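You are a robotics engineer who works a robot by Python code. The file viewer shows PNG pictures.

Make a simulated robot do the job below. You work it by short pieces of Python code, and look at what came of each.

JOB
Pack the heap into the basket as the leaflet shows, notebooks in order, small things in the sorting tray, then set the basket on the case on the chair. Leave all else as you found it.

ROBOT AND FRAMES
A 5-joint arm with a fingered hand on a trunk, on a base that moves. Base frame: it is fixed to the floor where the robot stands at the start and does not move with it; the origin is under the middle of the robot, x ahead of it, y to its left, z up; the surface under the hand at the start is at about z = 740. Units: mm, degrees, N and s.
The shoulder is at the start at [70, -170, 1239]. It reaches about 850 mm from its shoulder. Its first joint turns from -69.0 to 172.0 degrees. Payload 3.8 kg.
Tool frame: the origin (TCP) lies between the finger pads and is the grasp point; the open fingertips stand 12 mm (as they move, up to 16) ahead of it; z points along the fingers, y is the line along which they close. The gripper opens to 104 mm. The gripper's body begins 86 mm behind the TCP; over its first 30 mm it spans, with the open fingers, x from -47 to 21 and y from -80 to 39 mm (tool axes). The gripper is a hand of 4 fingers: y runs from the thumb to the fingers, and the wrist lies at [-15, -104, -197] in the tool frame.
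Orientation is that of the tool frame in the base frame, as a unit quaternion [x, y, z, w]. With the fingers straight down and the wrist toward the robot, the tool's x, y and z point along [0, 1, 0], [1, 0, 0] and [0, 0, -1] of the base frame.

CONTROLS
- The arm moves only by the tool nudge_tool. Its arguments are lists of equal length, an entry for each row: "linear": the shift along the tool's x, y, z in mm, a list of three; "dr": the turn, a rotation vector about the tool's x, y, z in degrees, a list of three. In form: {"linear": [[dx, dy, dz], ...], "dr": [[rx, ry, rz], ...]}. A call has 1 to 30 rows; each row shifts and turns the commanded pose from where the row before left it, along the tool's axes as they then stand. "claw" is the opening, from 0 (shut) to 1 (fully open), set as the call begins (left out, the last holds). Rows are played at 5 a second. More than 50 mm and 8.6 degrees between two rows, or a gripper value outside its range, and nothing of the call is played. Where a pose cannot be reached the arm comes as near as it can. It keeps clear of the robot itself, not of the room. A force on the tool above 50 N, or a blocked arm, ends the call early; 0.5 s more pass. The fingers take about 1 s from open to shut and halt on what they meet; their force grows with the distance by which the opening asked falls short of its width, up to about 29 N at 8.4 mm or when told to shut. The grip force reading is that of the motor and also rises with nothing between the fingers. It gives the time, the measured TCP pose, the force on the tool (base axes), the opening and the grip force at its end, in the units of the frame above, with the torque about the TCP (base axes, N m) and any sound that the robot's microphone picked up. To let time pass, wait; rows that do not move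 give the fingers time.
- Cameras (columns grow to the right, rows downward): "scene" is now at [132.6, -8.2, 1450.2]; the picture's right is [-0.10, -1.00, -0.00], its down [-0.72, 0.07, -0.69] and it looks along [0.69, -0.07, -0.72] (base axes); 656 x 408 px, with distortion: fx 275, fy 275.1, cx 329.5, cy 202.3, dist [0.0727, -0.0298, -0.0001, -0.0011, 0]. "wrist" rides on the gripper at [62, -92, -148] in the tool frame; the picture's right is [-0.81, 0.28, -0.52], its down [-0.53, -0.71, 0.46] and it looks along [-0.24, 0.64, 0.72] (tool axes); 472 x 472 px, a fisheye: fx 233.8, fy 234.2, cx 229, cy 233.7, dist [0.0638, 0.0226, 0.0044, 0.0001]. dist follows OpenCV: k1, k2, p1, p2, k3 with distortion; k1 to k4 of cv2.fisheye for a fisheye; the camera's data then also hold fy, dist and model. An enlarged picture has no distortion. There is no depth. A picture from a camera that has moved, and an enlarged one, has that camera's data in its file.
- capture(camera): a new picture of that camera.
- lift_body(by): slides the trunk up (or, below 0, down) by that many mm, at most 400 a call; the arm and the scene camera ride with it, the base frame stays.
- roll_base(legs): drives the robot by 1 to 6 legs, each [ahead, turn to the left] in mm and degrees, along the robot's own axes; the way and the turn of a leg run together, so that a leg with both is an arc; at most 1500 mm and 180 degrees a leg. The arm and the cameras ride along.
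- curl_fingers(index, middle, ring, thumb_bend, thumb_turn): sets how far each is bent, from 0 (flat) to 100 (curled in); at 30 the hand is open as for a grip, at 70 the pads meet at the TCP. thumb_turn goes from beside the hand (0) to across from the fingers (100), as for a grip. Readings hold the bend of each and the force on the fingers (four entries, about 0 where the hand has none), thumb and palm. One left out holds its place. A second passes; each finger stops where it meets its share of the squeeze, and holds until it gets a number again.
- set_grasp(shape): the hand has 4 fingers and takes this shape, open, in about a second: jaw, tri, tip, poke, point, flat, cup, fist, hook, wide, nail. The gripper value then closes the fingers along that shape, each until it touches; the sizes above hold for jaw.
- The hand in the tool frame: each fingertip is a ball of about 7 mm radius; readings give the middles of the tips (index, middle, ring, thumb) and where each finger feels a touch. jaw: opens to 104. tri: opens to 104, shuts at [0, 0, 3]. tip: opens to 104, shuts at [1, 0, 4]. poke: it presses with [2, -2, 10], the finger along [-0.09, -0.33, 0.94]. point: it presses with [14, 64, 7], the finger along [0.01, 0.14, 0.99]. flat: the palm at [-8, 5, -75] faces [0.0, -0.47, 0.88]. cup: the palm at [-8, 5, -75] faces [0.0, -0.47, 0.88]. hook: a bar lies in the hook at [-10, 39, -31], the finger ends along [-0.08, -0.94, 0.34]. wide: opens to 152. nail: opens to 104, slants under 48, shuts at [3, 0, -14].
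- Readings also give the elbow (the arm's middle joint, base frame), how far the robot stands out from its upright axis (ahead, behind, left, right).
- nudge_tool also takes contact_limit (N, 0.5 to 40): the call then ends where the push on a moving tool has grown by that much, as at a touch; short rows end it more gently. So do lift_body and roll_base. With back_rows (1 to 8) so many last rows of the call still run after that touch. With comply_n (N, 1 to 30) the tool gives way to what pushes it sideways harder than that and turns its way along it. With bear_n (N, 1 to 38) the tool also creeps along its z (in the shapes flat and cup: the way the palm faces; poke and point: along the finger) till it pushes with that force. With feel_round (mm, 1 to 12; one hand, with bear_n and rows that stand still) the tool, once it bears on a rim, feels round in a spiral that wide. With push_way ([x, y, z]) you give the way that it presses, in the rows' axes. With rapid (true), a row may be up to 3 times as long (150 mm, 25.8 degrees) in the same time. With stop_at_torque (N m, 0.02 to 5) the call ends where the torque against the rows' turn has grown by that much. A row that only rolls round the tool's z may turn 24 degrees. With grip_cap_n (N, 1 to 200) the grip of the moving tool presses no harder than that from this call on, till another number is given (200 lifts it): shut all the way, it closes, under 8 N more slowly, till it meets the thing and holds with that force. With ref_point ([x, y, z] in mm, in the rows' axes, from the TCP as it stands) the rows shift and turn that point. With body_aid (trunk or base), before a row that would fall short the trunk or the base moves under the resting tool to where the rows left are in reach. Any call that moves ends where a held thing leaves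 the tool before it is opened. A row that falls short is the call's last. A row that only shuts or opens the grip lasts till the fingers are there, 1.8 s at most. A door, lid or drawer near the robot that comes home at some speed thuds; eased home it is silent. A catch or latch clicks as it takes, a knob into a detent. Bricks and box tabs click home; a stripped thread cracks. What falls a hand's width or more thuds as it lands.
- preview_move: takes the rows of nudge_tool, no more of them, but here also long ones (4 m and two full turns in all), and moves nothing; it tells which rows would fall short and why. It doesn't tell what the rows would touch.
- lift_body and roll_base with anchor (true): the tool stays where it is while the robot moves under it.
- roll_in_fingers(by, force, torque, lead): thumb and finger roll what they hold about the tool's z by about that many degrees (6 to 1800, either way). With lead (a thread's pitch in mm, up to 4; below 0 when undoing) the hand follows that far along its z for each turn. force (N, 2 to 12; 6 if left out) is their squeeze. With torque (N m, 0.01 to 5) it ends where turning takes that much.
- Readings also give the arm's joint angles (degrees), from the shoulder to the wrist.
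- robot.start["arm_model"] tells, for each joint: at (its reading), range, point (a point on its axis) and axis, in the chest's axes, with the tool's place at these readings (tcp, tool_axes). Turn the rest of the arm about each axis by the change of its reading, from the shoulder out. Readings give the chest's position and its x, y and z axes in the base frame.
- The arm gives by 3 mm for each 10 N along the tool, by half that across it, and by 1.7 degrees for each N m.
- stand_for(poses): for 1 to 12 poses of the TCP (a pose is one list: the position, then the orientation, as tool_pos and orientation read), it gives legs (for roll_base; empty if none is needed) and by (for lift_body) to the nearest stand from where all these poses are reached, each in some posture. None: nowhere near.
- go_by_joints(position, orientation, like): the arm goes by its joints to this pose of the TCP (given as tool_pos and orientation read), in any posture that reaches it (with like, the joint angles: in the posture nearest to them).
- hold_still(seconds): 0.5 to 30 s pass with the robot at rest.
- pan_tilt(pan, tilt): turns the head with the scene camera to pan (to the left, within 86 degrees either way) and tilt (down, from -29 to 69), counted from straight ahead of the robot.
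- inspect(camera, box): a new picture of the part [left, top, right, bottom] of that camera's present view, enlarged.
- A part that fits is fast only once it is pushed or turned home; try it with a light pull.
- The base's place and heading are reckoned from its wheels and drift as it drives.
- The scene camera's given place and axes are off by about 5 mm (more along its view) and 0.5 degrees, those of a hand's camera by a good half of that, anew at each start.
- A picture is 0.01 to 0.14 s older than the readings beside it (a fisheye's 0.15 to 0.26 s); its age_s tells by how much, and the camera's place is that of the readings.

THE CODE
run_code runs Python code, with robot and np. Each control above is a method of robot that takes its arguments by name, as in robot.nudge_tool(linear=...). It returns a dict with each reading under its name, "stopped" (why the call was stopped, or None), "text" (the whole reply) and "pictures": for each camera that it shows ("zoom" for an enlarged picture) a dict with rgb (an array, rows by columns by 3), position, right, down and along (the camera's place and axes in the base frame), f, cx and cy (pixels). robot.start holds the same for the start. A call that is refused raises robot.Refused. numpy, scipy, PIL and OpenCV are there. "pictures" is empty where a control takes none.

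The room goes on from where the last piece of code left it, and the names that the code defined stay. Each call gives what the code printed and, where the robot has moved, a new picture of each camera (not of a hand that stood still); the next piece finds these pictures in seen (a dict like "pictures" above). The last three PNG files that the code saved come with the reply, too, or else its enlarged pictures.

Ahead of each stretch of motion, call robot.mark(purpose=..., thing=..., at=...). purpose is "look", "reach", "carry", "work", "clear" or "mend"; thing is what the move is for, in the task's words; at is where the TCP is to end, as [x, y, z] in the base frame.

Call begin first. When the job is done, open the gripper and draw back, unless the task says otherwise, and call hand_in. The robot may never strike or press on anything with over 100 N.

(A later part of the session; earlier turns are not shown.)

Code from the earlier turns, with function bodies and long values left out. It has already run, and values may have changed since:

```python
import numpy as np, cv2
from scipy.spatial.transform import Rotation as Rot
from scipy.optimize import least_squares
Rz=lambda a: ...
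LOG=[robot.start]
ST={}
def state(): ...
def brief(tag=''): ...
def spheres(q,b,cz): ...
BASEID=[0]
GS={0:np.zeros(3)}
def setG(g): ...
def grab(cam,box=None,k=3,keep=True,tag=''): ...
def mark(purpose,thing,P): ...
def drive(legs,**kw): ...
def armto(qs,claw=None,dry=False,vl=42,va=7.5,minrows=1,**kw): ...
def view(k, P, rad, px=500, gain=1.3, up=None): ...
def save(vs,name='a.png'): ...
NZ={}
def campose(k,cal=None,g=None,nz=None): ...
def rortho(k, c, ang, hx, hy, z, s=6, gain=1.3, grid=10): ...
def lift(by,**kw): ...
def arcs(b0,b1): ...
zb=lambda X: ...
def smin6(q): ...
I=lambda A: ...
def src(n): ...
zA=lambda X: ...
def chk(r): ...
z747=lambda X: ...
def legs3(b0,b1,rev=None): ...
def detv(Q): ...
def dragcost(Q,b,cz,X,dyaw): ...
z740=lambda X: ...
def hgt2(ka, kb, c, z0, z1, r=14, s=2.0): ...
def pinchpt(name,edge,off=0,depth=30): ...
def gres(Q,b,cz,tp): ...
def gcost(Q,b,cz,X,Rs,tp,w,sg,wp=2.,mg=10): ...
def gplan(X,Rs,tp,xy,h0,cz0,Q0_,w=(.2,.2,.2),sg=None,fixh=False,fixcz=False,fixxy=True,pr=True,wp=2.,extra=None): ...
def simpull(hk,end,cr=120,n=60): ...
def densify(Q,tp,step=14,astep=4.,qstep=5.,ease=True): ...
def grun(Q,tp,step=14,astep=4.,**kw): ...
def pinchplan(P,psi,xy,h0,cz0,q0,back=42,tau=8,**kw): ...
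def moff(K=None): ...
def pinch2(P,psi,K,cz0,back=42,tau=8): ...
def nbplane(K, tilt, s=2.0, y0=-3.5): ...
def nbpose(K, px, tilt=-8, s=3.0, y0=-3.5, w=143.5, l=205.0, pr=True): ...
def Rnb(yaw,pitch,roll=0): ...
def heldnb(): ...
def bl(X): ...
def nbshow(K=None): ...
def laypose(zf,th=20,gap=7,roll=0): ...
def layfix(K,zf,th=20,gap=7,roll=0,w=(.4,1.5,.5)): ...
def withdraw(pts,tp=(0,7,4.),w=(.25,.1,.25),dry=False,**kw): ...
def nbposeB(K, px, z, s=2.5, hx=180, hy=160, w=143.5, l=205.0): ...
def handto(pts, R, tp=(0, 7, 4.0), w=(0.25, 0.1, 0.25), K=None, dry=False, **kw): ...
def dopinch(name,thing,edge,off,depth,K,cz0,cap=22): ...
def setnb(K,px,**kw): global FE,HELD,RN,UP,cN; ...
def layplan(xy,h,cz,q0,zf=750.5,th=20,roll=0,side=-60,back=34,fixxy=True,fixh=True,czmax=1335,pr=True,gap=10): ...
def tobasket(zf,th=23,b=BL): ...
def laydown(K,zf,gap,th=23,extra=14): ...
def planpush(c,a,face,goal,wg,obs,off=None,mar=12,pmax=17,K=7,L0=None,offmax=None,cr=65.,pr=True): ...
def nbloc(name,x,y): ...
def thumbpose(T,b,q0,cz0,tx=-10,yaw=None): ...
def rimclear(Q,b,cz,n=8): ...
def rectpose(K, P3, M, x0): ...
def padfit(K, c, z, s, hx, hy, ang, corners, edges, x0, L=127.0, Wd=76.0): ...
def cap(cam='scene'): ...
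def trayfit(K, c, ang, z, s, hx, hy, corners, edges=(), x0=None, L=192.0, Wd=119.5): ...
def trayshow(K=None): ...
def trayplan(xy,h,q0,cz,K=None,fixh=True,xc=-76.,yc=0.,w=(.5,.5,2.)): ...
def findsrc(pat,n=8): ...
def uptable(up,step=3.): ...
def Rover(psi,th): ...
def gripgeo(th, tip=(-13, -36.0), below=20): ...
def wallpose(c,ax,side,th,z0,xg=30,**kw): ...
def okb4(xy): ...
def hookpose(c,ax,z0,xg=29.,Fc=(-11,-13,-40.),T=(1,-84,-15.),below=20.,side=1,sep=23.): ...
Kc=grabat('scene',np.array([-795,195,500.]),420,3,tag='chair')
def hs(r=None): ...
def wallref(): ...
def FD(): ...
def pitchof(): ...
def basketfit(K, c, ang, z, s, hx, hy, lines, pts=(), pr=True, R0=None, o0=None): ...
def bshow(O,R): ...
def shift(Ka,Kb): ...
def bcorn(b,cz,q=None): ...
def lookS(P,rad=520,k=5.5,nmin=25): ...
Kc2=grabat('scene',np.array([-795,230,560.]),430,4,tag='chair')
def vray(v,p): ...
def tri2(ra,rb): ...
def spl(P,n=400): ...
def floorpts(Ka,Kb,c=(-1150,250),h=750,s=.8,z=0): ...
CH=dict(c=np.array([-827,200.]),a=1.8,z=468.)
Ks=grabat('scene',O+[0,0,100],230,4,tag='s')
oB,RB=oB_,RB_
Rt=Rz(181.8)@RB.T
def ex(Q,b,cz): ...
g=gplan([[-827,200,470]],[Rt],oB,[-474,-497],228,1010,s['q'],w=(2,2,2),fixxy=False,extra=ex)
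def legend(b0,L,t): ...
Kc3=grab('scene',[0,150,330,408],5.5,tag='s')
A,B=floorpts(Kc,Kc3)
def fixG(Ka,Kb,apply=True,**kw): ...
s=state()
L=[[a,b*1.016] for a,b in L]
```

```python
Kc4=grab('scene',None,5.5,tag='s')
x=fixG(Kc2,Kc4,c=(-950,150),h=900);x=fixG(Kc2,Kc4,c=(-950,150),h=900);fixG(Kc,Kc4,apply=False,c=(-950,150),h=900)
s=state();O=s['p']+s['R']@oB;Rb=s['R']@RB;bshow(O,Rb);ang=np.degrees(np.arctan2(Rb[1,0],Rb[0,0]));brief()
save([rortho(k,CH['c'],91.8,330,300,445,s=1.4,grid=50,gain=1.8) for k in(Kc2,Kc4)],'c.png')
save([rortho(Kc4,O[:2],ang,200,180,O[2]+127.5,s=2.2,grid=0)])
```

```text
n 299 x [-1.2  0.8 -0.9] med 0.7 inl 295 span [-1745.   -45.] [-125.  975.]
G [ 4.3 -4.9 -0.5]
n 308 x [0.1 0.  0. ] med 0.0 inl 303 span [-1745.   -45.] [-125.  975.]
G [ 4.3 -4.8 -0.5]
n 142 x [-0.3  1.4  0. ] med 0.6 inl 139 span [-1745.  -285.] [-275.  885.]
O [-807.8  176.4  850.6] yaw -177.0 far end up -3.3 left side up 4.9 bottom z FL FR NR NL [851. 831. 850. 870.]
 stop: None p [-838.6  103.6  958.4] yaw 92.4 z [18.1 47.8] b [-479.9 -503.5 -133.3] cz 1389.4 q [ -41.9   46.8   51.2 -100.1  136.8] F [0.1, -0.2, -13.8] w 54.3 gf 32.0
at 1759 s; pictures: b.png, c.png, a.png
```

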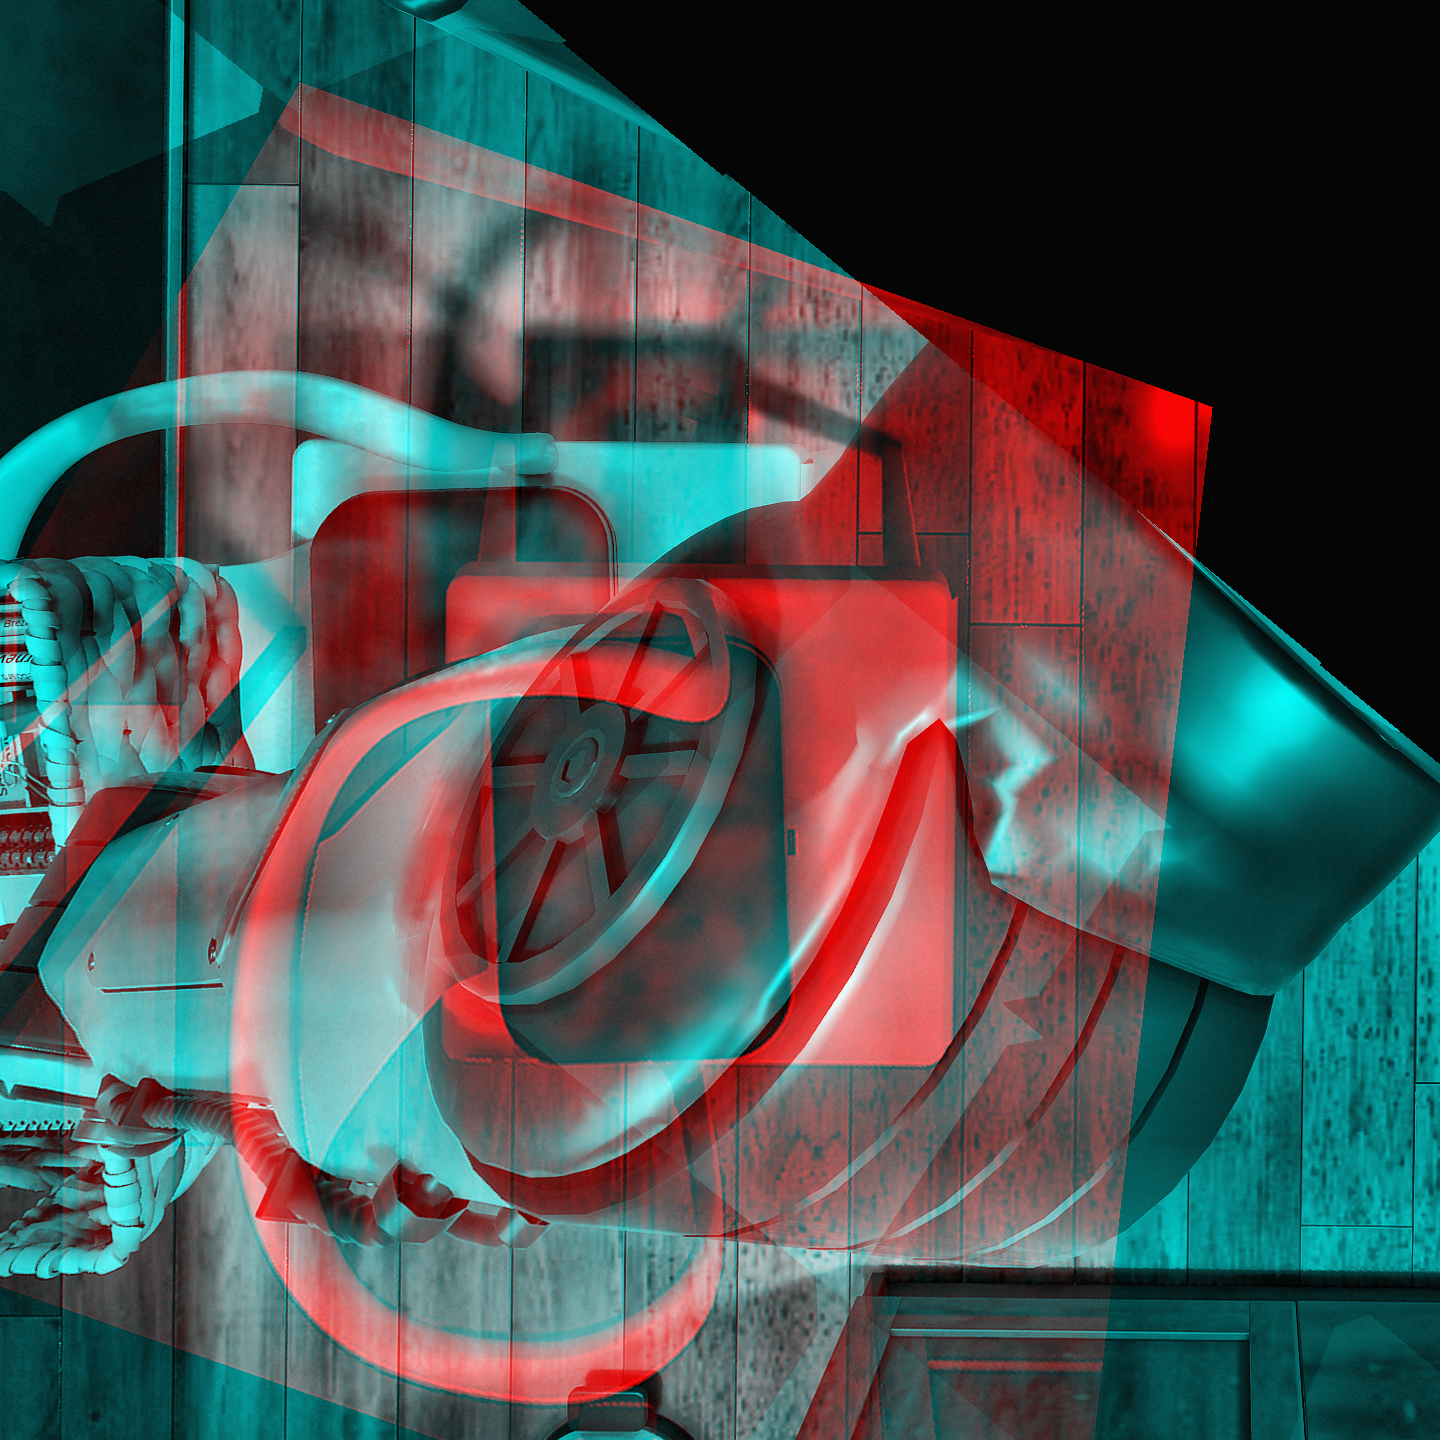

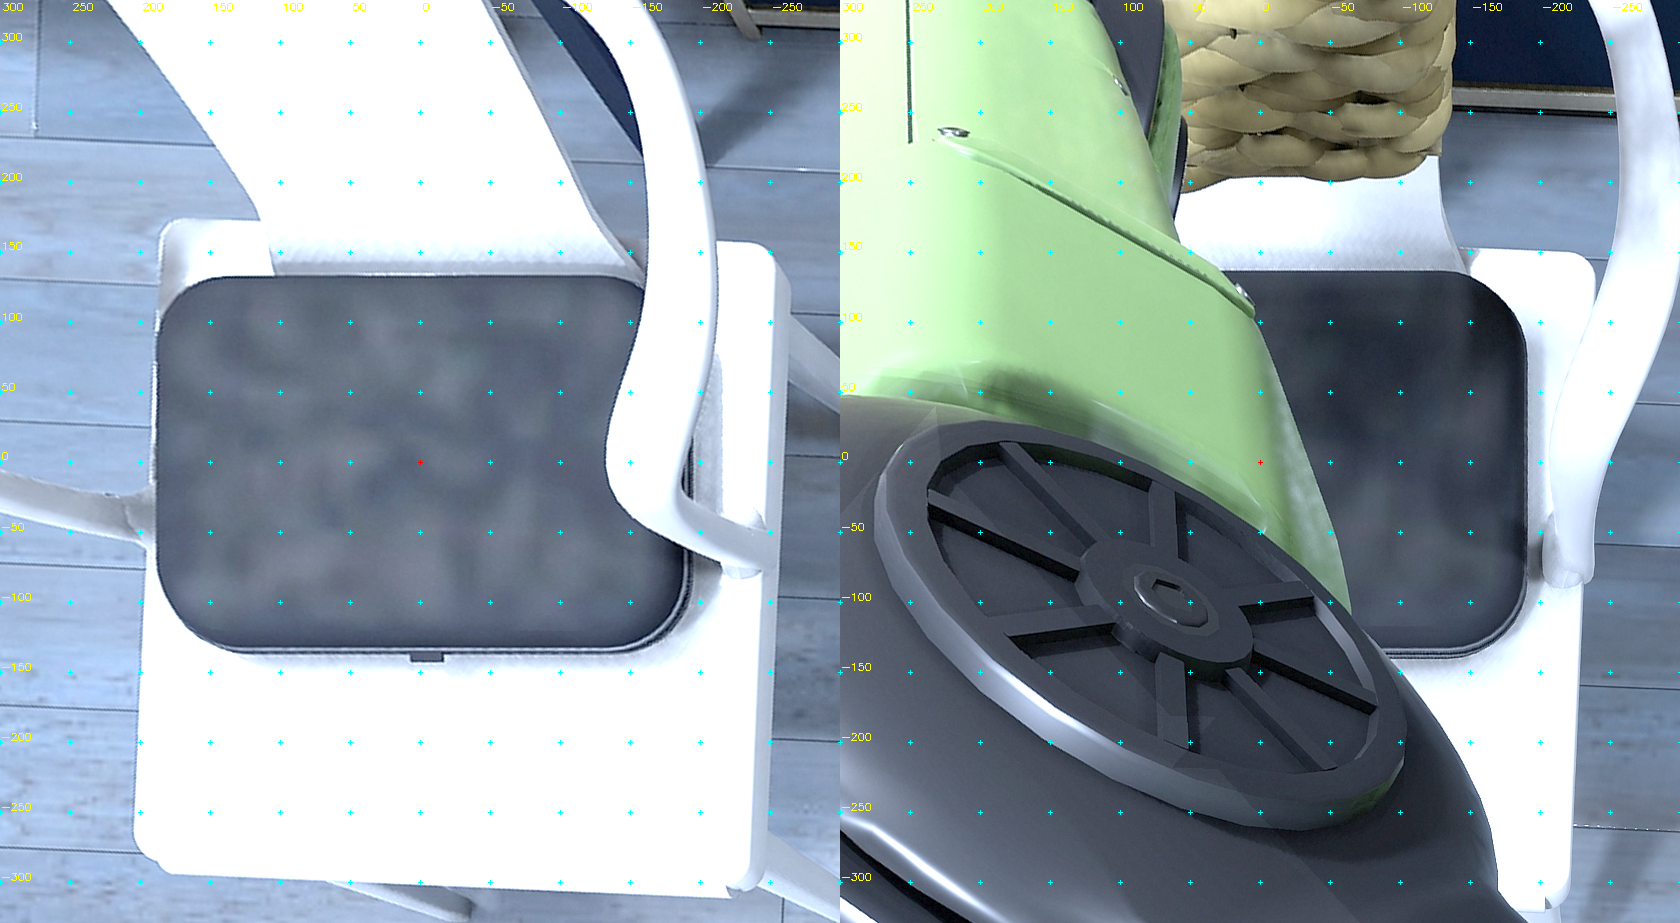

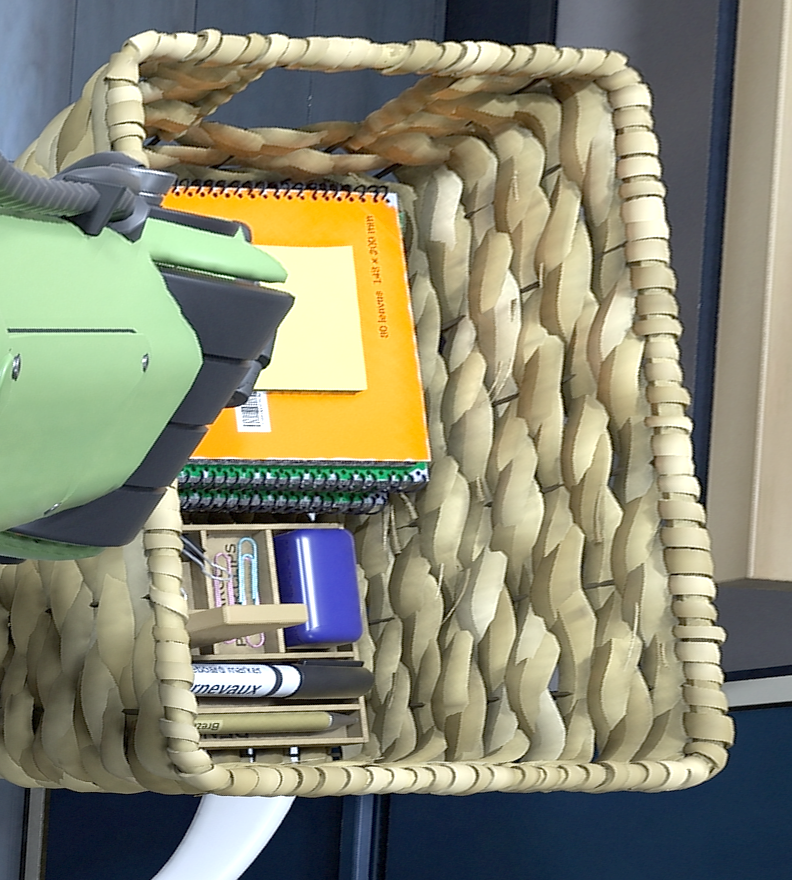

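```python
O1,R1=basketfit(Kc4,O[:2],ang,O[2]+127.5,2.2,200,180,dict(F=[(170,45),(370,54),(580,61)],R=[(636,100),(668,420),(708,700)],N=[(260,781),(470,777),(650,776)],L=[(124,90),(162,560),(180,720)]),
 pts=[((150,-101.3,55.5),(397,193)),((6.4,-100.3,56.5),(428,461)),((120,-66,58),(351,246)),((43,-66,58),(366,390))],R0=Rb,o0=O)
oB_,RB_=s['R'].T@(O1-s['p']),s['R'].T@R1;print(oB_, np.degrees(Rot.from_matrix(RB.T@RB_).as_rotvec()))
oB,RB=oB_,RB_
for bias in(0,1.6):
  Rt=Rz(181.8)@Rot.from_euler('x',-bias,degrees=True).as_matrix()@RB.T
  g=gplan([[-827,200,470]],[Rt],oB,s['b'][:2],s['b'][2],1000,s['q'],w=(1,1,1),fixh=True);print(g['Q'],s['q'],g['cz'])
  W,R=gres(g['Q'],g['b'],g['cz'],oB);bshow(W[0],R[0]@RB)
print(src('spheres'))
```

```text
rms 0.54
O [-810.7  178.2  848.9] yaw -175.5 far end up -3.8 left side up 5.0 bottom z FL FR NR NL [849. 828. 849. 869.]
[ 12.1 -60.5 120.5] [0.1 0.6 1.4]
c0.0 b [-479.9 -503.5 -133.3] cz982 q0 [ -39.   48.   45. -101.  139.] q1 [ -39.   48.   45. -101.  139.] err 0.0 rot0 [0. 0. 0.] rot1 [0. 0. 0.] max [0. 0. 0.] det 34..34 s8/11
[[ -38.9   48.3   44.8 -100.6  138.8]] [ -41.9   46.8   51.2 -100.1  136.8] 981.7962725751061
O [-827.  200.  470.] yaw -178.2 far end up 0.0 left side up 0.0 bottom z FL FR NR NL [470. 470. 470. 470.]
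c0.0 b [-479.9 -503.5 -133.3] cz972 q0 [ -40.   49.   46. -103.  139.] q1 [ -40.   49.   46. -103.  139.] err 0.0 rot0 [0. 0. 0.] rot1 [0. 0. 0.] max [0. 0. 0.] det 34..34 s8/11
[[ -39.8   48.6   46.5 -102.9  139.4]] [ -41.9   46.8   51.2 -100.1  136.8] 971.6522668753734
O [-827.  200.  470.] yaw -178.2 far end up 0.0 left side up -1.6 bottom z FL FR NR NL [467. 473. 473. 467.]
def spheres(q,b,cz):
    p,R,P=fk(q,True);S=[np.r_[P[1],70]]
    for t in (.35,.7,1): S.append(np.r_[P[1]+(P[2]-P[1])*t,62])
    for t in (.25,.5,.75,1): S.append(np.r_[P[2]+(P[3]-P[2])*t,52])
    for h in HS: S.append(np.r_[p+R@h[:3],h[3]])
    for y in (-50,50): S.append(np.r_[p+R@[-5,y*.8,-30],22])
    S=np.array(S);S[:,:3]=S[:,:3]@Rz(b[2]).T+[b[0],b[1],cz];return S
at 1759 s; pictures: none, as the robot has not moved
```

```python
for a,b in zip(LOG[-26:-1],LOG[-25:]):
    print(b['clock'],'dt %.1f dcz %.0f'%(b['clock']-a['clock'],b['chest position'][2]-a['chest position'][2]),'dp',np.round(np.array(b['tool_pos'])-a['tool_pos']),b['bend'],b['fingertips'][1],b['fingertips'][3],b['force'][2])
Rt=Rz(181.0)@Rot.from_euler('x',-1.2,degrees=True).as_matrix()@Rot.from_euler('y',-.4,degrees=True).as_matrix()@RB.T
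g=gplan([[-826,199,470]],[Rt],oB,s['b'][:2],s['b'][2],1000,s['q'],w=(1,1,1),fixh=True);W,R=gres(g['Q'],g['b'],g['cz'],oB);bshow(W[0],R[0]@RB)
print(np.round(spheres(g['Q'][0],g['b'],g['cz'])))
X=bcorn(g['b'],g['cz'],g['Q'][0]);print(np.round(X))
ims=[]
for k in(Kc,Kc2,Kc4):
    im=rortho(k,CH['c'],90,330,300,665,s=1,grid=0,gain=1.2)
    cv2.polylines(im,[np.array([[300+(x[0]-CH['c'][0]),330-(x[1]-CH['c'][1])] for x in X[4:]],np.int32)],True,(255,0,0),1);ims.append(im)
save(ims)
```

```text
1692.5 dt 2.5 dcz 0 dp [ 1. -0. -1.] [15.0, 16.0, 13.0, 4.0, 100.0] [-11.5, 84.2, -14.1] [-2.9, -81.2, -12.2] -2.0
1693.8 dt 1.3 dcz 0 dp [-0. -0. -0.] [25.0, 24.0, 23.0, 0.0, 100.0] [-13.6, 71.2, -6.8] [-3.4, -79.4, -10.6] -1.7
1694.3 dt 0.5 dcz 0 dp [ 0. -1. -1.] [32.0, 29.0, 29.0, 0.0, 100.0] [-12.5, 63.3, -4.7] [-3.4, -79.4, -10.6] -1.5
1695.7 dt 1.4 dcz 0 dp [-0.  0. -0.] [46.0, 43.0, 46.0, 0.0, 100.0] [-11.9, 43.6, -1.8] [-3.4, -79.4, -10.6] -1.5
1697.1 dt 1.4 dcz 0 dp [0. 0. 0.] [57.0, 56.0, 65.0, 0.0, 100.0] [-12.5, 28.4, -0.4] [-3.4, -79.4, -10.6] -0.4
1698.5 dt 1.4 dcz 0 dp [0. 0. 0.] [71.0, 71.0, 73.0, 0.0, 100.0] [-11.0, 13.2, -4.0] [-3.4, -79.4, -10.6] -1.0
1699.9 dt 1.4 dcz 0 dp [0. 0. 0.] [75.0, 75.0, 78.0, 0.0, 100.0] [-9.7, -0.1, -9.5] [-3.4, -79.4, -10.6] -0.9
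1701.2 dt 1.3 dcz 0 dp [ 0. -0.  0.] [82.0, 83.0, 84.0, 0.0, 100.0] [-9.6, -14.4, -23.2] [-3.4, -79.4, -10.6] -0.2
1702.0 dt 0.8 dcz 0 dp [ 0. -0. -2.] [84.0, 87.0, 85.0, 0.0, 100.0] [-10.1, -18.2, -29.7] [-3.4, -79.4, -10.6] 3.8
1702.8 dt 0.8 dcz 0 dp [ 0.  0. -0.] [85.0, 87.0, 85.0, 0.0, 100.0] [-10.1, -18.2, -29.7] [-3.4, -79.4, -10.6] 4.5
1703.6 dt 0.8 dcz -0 dp [0. 0. 0.] [85.0, 87.0, 85.0, 0.0, 100.0] [-10.1, -18.2, -29.7] [-3.4, -79.4, -10.6] 5.2
1704.2 dt 0.6 dcz 0 dp [-1.  0. -1.] [87.0, 87.0, 85.0, 0.0, 100.0] [-10.1, -18.2, -29.7] [-3.4, -79.4, -10.6] 4.2
1705.3 dt 1.1 dcz 0 dp [ 0. -2. -3.] [89.0, 88.0, 86.0, 0.0, 100.0] [-9.8, -17.4, -34.6] [-4.6, -80.3, -11.6] 15.0
1706.3 dt 1.0 dcz -0 dp [ 0. -0. -0.] [89.0, 88.0, 86.0, 0.0, 100.0] [-9.8, -17.4, -34.6] [-4.6, -80.3, -11.6] 18.8
1707.1 dt 0.8 dcz 9 dp [1. 1. 8.] [89.0, 88.0, 86.0, 0.0, 100.0] [-9.5, -18.5, -32.4] [-2.7, -81.3, -12.3] -11.8
1708.0 dt 0.9 dcz 7 dp [ 0.  0. 12.] [89.0, 87.0, 84.0, 0.0, 100.0] [-8.5, -16.4, -31.8] [-6.2, -81.8, -11.8] -11.8
1710.6 dt 2.6 dcz 21 dp [ 1. -1. 25.] [89.0, 87.0, 84.0, 0.0, 100.0] [-8.5, -16.4, -31.8] [-6.5, -81.2, -12.7] -14.6
1713.6 dt 3.0 dcz 0 dp [0. 0. 0.] [89.0, 87.0, 84.0, 0.0, 100.0] [-8.5, -16.4, -31.8] [-6.5, -81.2, -12.7] -12.8
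1715.3 dt 1.7 dcz 17 dp [-0.  1. 16.] [89.0, 87.0, 84.0, 0.0, 100.0] [-8.5, -16.4, -31.8] [-6.5, -81.2, -12.7] -13.6
1723.2 dt 7.9 dcz -2 dp [-208. -297.   -2.] [89.0, 87.0, 84.0, 0.0, 100.0] [-8.5, -16.4, -31.8] [-7.6, -80.1, -11.6] -14.0
1728.9 dt 5.7 dcz 70 dp [-1. -2. 71.] [89.0, 87.0, 84.0, 0.0, 100.0] [-9.5, -16.9, -31.0] [-8.2, -81.5, -13.3] -14.0
1731.7 dt 2.8 dcz 0 dp [ 0. -0. -0.] [89.0, 87.0, 84.0, 0.0, 100.0] [-9.5, -16.9, -31.0] [-8.2, -81.5, -13.3] -13.7
1746.3 dt 14.6 dcz -4 dp [  57. 1066.   -3.] [89.0, 87.0, 84.0, 0.0, 100.0] [-9.5, -16.9, -31.0] [-8.4, -81.3, -12.4] -11.7
1749.1 dt 2.8 dcz -3 dp [ 0.  1. -3.] [89.0, 87.0, 83.0, 0.0, 100.0] [-9.5, -16.9, -31.0] [-9.4, -81.5, -12.7] -13.7
1758.7 dt 9.6 dcz -0 dp [-1046.   161.     0.] [90.0, 87.0, 83.0, 0.0, 100.0] [-9.5, -16.9, -31.0] [-9.4, -81.5, -12.7] -13.8
c0.0 b [-479.9 -503.5 -133.3] cz976 q0 [ -39.   48.   45. -102.  139.] q1 [ -39.   48.   45. -102.  139.] err 0.0 rot0 [0. 0. 0.] rot1 [0. 0. 0.] max [0. 0. 0.] det 34..34 s8/11
O [-826.  199.  470.] yaw -179.0 far end up 0.4 left side up -1.2 bottom z FL FR NR NL [469. 474. 471. 466.]
[[-651. -438.  976.   70.]
 [-688. -348.  908.   62.]
 [-724. -257.  840.   62.]
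 [-756. -179.  781.   62.]
 [-794. -159.  725.   52.]
 [-833. -140.  668.   52.]
 [-871. -120.  611.   52.]
 [-910. -100.  555.   52.]
 [-876.   16.  590.   45.]
 [-891.  -46.  568.   45.]
 [-965.  -27.  542.   24.]
 [-858.   72.  548.   22.]
 [-853.  103.  622.   22.]]
[[ -985.    80.   469.]
 [ -989.   312.   474.]
 [ -673.   318.   471.]
 [ -669.    86.   466.]
 [-1002.    55.   601.]
 [-1006.   331.   607.]
 [ -654.   337.   605.]
 [ -650.    61.   599.]]
at 1759 s; pictures: a.png
```

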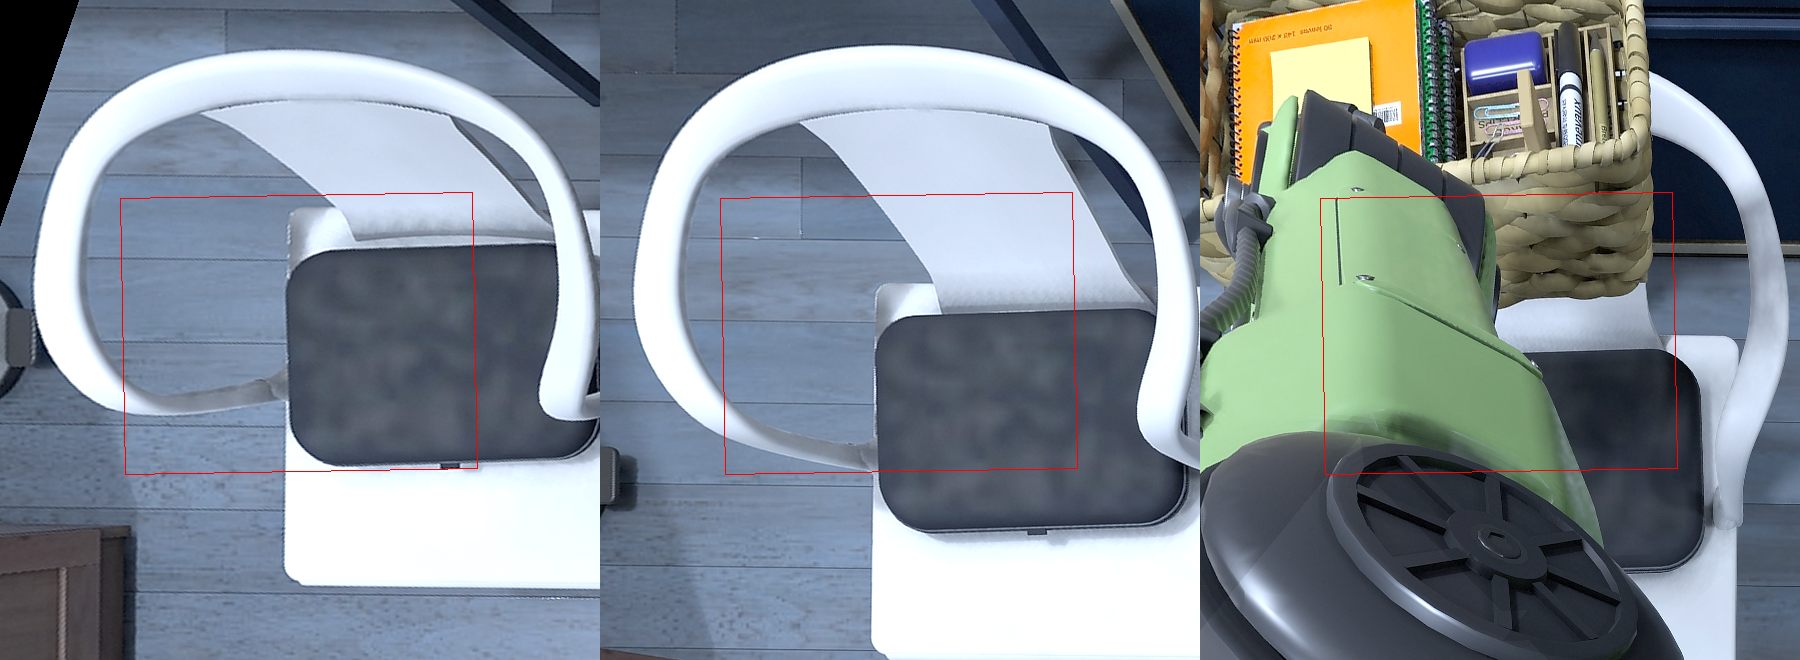

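```python
Rt=Rz(180.5)@Rot.from_euler('x',-1.4,degrees=True).as_matrix()@Rot.from_euler('y',-.4,degrees=True).as_matrix()@RB.T
g=gplan([[-821,198,470]],[Rt],oB,s['b'][:2],s['b'][2],1000,s['q'],w=(1,1,1),fixh=True)
mark('carry','basket',np.array([-821,198,468])-Rt@oB)
chk(armto(g['Q'],vl=10,va=1.2));s=state();O=s['p']+s['R']@oB;bshow(O,s['R']@RB);hs()
chk(lift(715-O[2]));s=state();O=s['p']+s['R']@oB;Rb=s['R']@RB;bshow(O,Rb);hs();brief()
Kc5=grab('scene',[330,100,590,380],5.5,tag='s');ang=np.degrees(np.arctan2(Rb[1,0],Rb[0,0]))
save([rortho(Kc5,O[:2],ang,200,180,O[2]+127.5,s=2.2,grid=0)]);save([view(Kc5,[-820,200,650],380,900)],'b.png')
```

```text
c0.0 b [-479.9 -503.5 -133.3] cz977 q0 [ -38.   48.   45. -103.  139.] q1 [ -38.   48.   45. -103.  139.] err 0.0 rot0 [0. 0. 0.] rot1 [0. 0. 0.] max [0. 0. 0.] det 34..34 s8/11
rows 9 z 959..985 tilt max 67 clear (657, 'cab', 12)
O [-822.   196.7  874.5] yaw -179.6 far end up 0.6 left side up -1.0 bottom z FL FR NR NL [874. 878. 875. 871.]
1761.0 bend [89.0, 87.0, 83.0, 0.0, 100.0] ff [11.5, 6.4, 12.5, 0.1, 32.7, 0.0] gf 31.9 F [0.7, 0.0, -13.5] M [-1.1, 0.27, 0.01]
   tips [[4.3, -17.4, -36.7], [-9.5, -16.9, -31.0], [-23.5, -17.8, -26.5], [-9.8, -80.8, -12.8]] 
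   touch [[1.3, -20.9, -38.7], [-11.3, -20.1, -33.2], [-24.7, -19.5, -30.2], [-8.7, -78.5, -10.3]]
O [-820.6  196.9  715.2] yaw -179.5 far end up 0.4 left side up -1.1 bottom z FL FR NR NL [714. 718. 716. 712.]
1763.3 bend [89.0, 87.0, 83.0, 0.0, 100.0] ff [11.1, 6.4, 13.1, 0.1, 33.2, 0.1] gf 32.1 F [0.2, -0.3, -14.1] M [-1.09, 0.26, 0.02]
   tips [[4.3, -17.4, -36.7], [-9.5, -16.9, -31.0], [-23.5, -17.8, -26.5], [-11.1, -80.5, -13.3]] 
   touch [[1.5, -20.4, -38.1], [-10.9, -20.2, -34.3], [-24.9, -19.0, -30.5], [-9.4, -78.1, -10.3]]
 stop: None p [-845.7  113.   818.4] yaw 78.7 z [19.5 49.1] b [-478.  -505.  -133.3] cz 1224.8 q [ -38.    48.2   44.2 -102.1  138.9] F [0.2, -0.3, -14.1] w 54.5 gf 32.1
at 1763 s; pictures: scene, wrist, a.png, b.png
```

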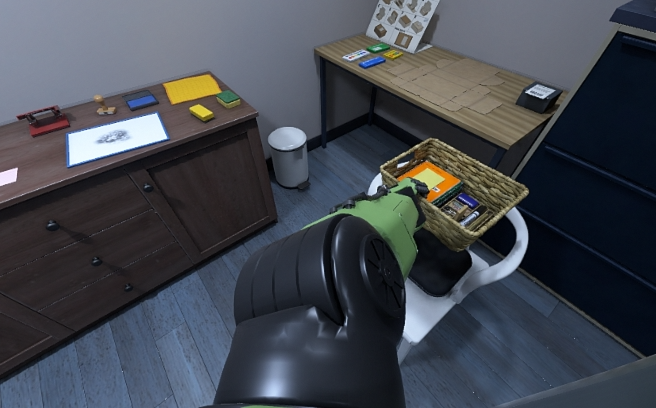

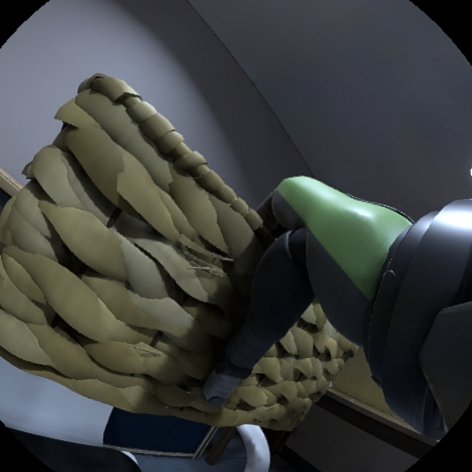

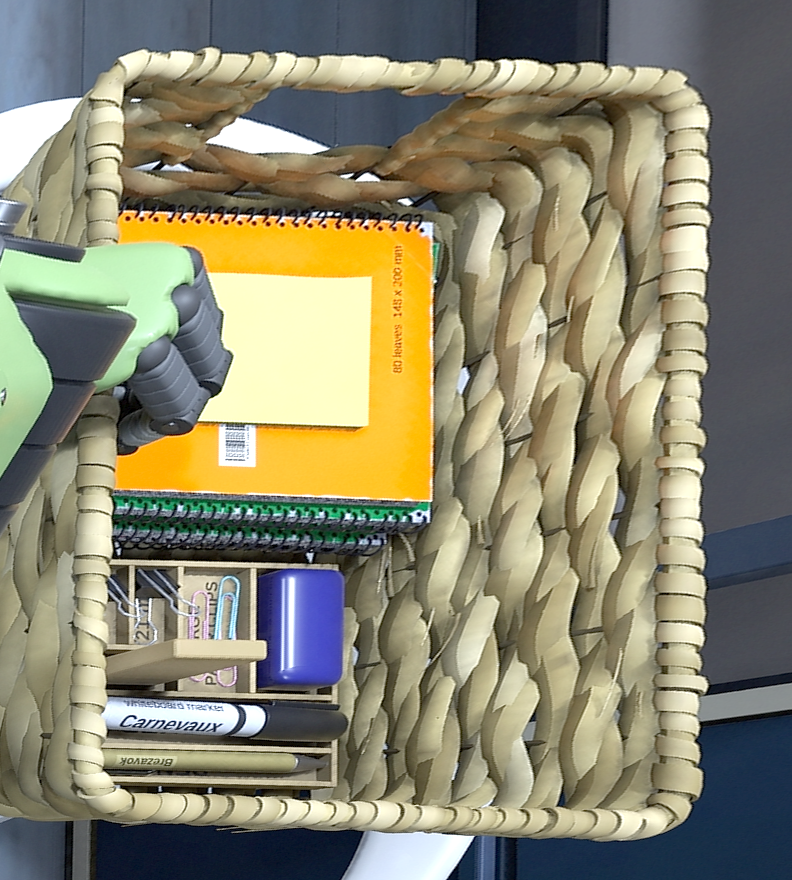

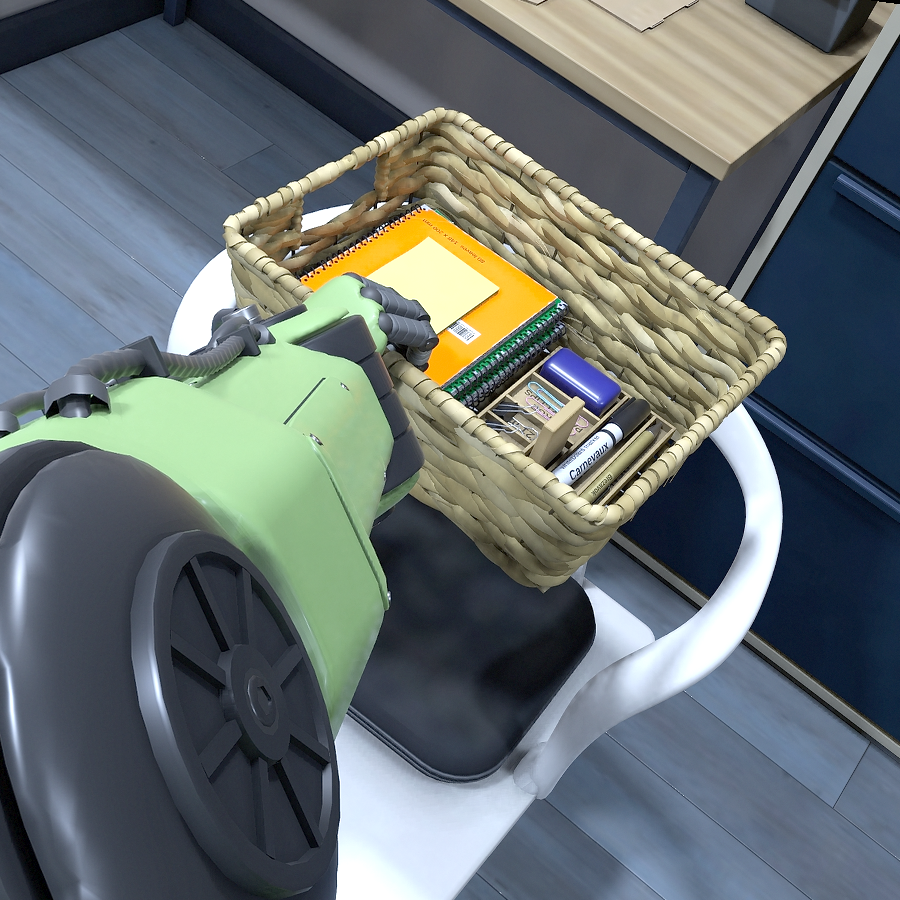

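```python
O1,R1=basketfit(Kc5,O[:2],ang,O[2]+127.5,2.2,200,180,dict(F=[(160,64),(400,72),(640,82)],R=[(686,130),(683,450),(678,780)],N=[(150,806),(400,817),(620,824)],L=[(105,120),(96,450),(89,750)]),
 pts=[((150,-101.3,55.5),(433,223)),((6.4,-100.3,56.5),(431,501)),((120,-66,58),(372,277)),((43,-66,58),(369,427))],R0=Rb,o0=O)
oB_,RB_=s['R'].T@(O1-s['p']),s['R'].T@R1;print(oB_, np.degrees(Rot.from_matrix(RB.T@RB_).as_rotvec()))
fixG(Kc4,Kc5,apply=False,c=(-950,150),h=900)
save([rortho(k,CH['c'],91.8,330,300,445,s=1.4,grid=50,gain=1.8) for k in(Kc4,Kc5)],'c.png')
```

```text
rms 0.59
O [-814.1  195.3  715.7] yaw 178.3 far end up -0.7 left side up -0.4 bottom z FL FR NR NL [713. 715. 719. 717.]
[  5.4 -60.1 121.1] [ 0.7  1.1 -2.2]
n 253 x [ 0.5 -0.3  0.1] med 0.7 inl 245 span [-1745.    15.] [-125.  975.]
at 1763 s; pictures: b.png, c.png
```

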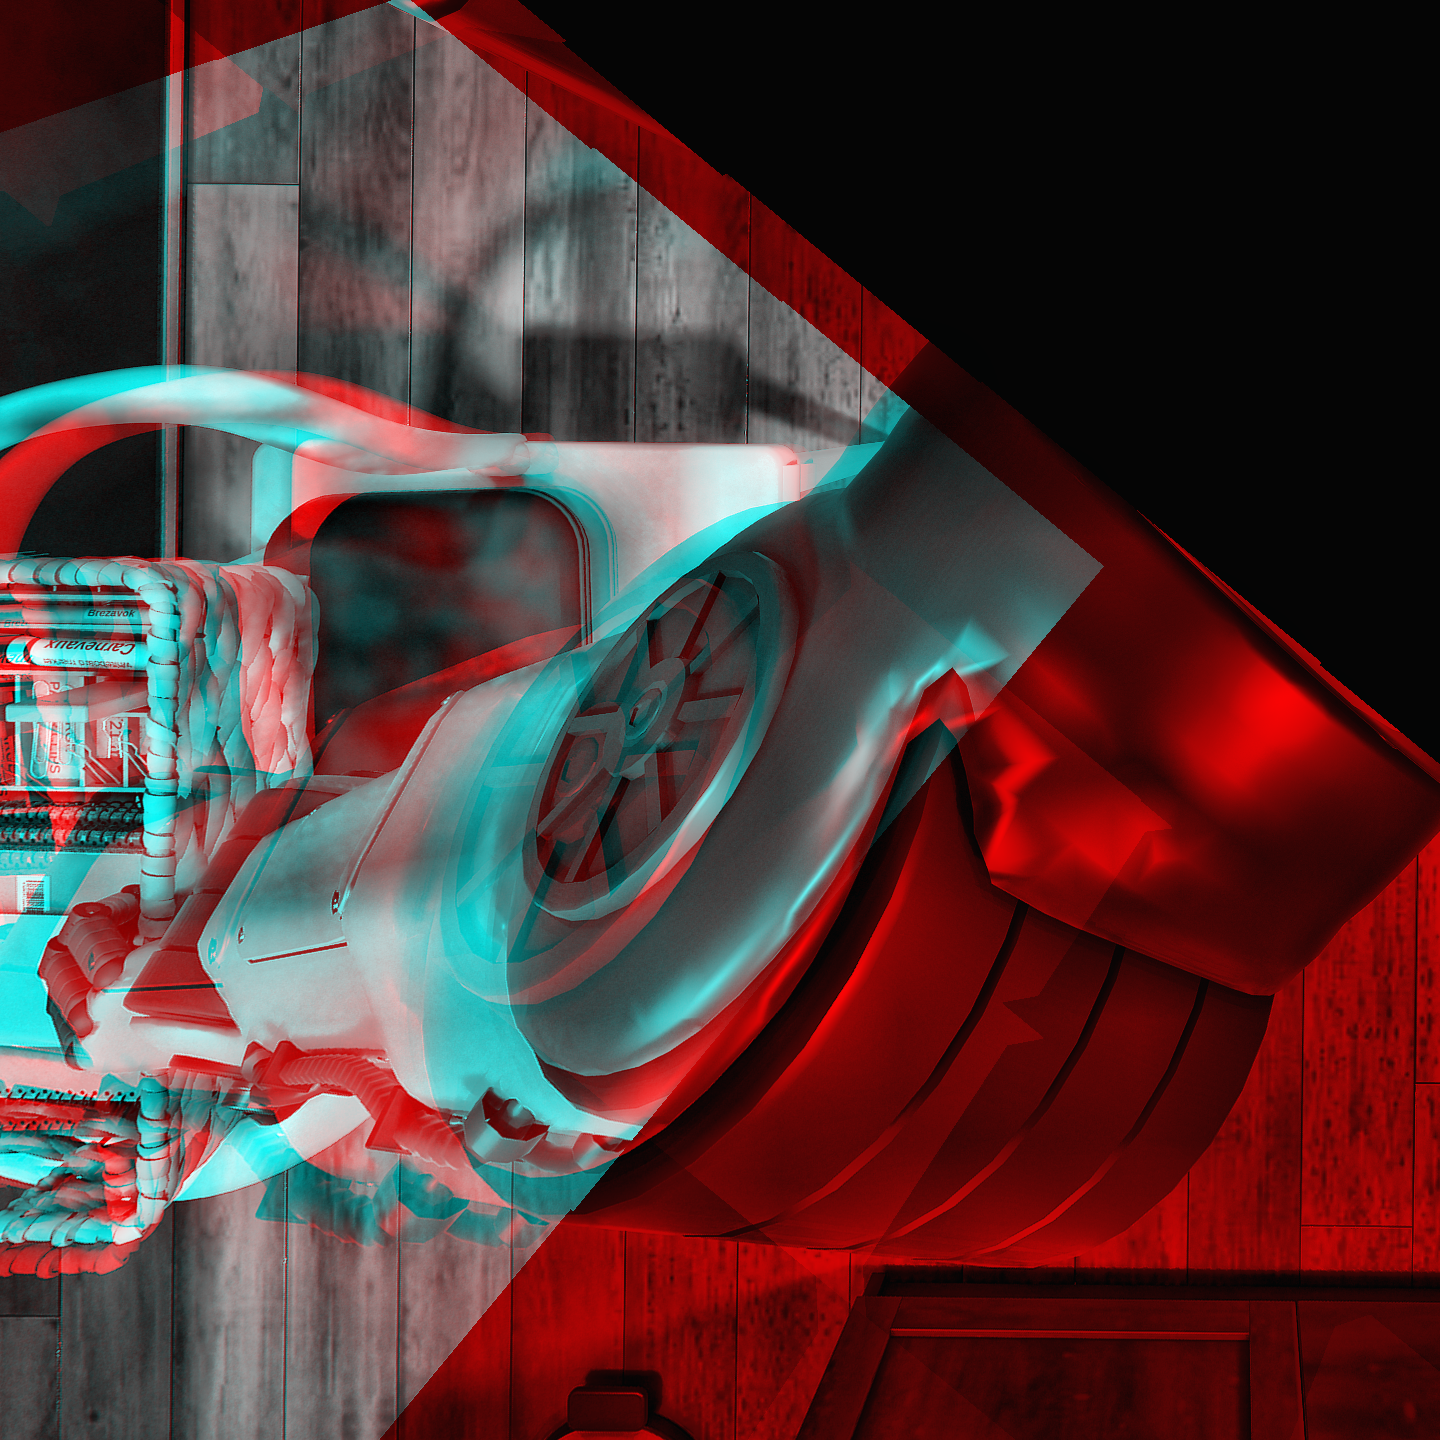

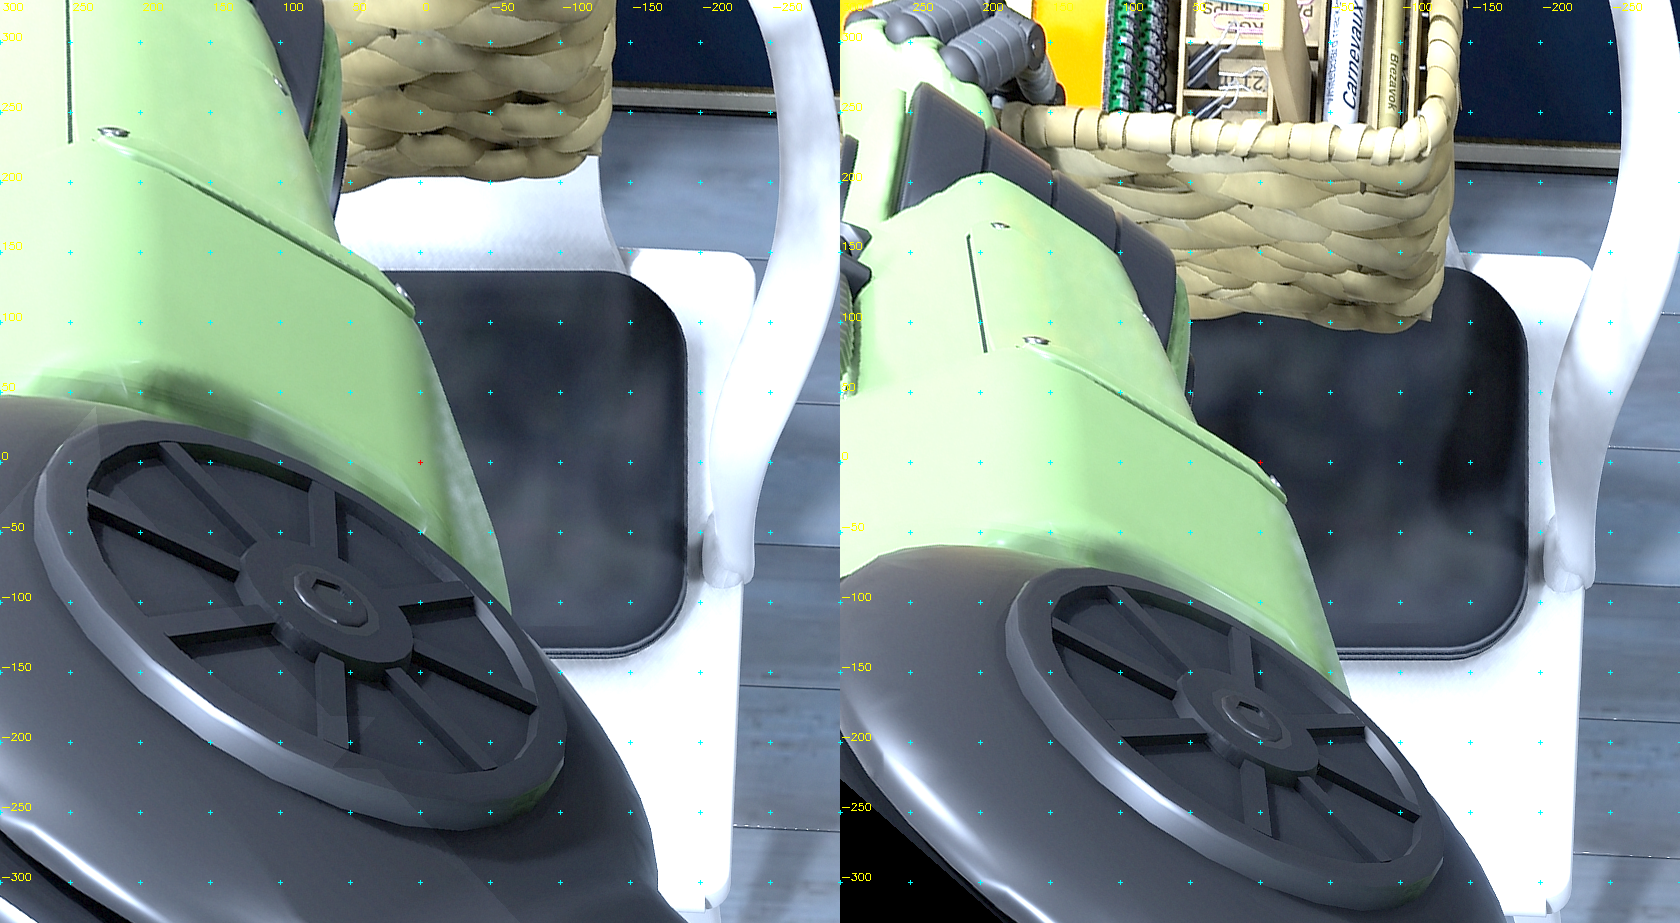

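```python
oB,RB=oB_,RB_
chk(lift(500-O1[2]));s=state();O=s['p']+s['R']@oB;Rb=s['R']@RB;bshow(O,Rb);hs();brief()
Kc6=grab('scene',[330,100,590,380],5.5,tag='s');ang=np.degrees(np.arctan2(Rb[1,0],Rb[0,0]))
save([rortho(Kc6,O[:2],ang,200,180,O[2]+127.5,s=2.2,grid=0)]);save([view(Kc6,[-820,200,520],330,900)],'b.png');print(ST['r']['trunk travel left (down, up)'])
```

```text
O [-813.7  194.7  500.2] yaw 178.3 far end up -0.8 left side up -0.5 bottom z FL FR NR NL [497. 499. 504. 501.]
1766.5 bend [89.0, 87.0, 83.0, 0.0, 100.0] ff [12.0, 6.3, 12.1, 0.0, 32.6, 0.0] gf 31.5 F [-0.7, 0.0, -13.1] M [-1.13, 0.29, 0.01]
   tips [[4.3, -17.4, -36.7], [-9.5, -16.9, -31.0], [-23.5, -17.8, -26.5], [-11.1, -80.5, -13.3]] 
   touch [[0.7, -20.8, -38.1], [-10.0, -19.3, -33.6], [-24.6, -18.5, -29.7], [-9.2, -78.0, -9.4]]
 stop: None p [-845.5  112.2  602.7] yaw 78.8 z [19.6 49.1] b [-478.9 -504.6 -133.3] cz 1007.9 q [ -38.1   48.2   44.3 -102.3  139. ] F [-0.7, 0.0, -13.1] w 54.5 gf 31.5 
[-467.0, 473.0]
at 1766 s; pictures: scene, wrist, a.png, b.png
```

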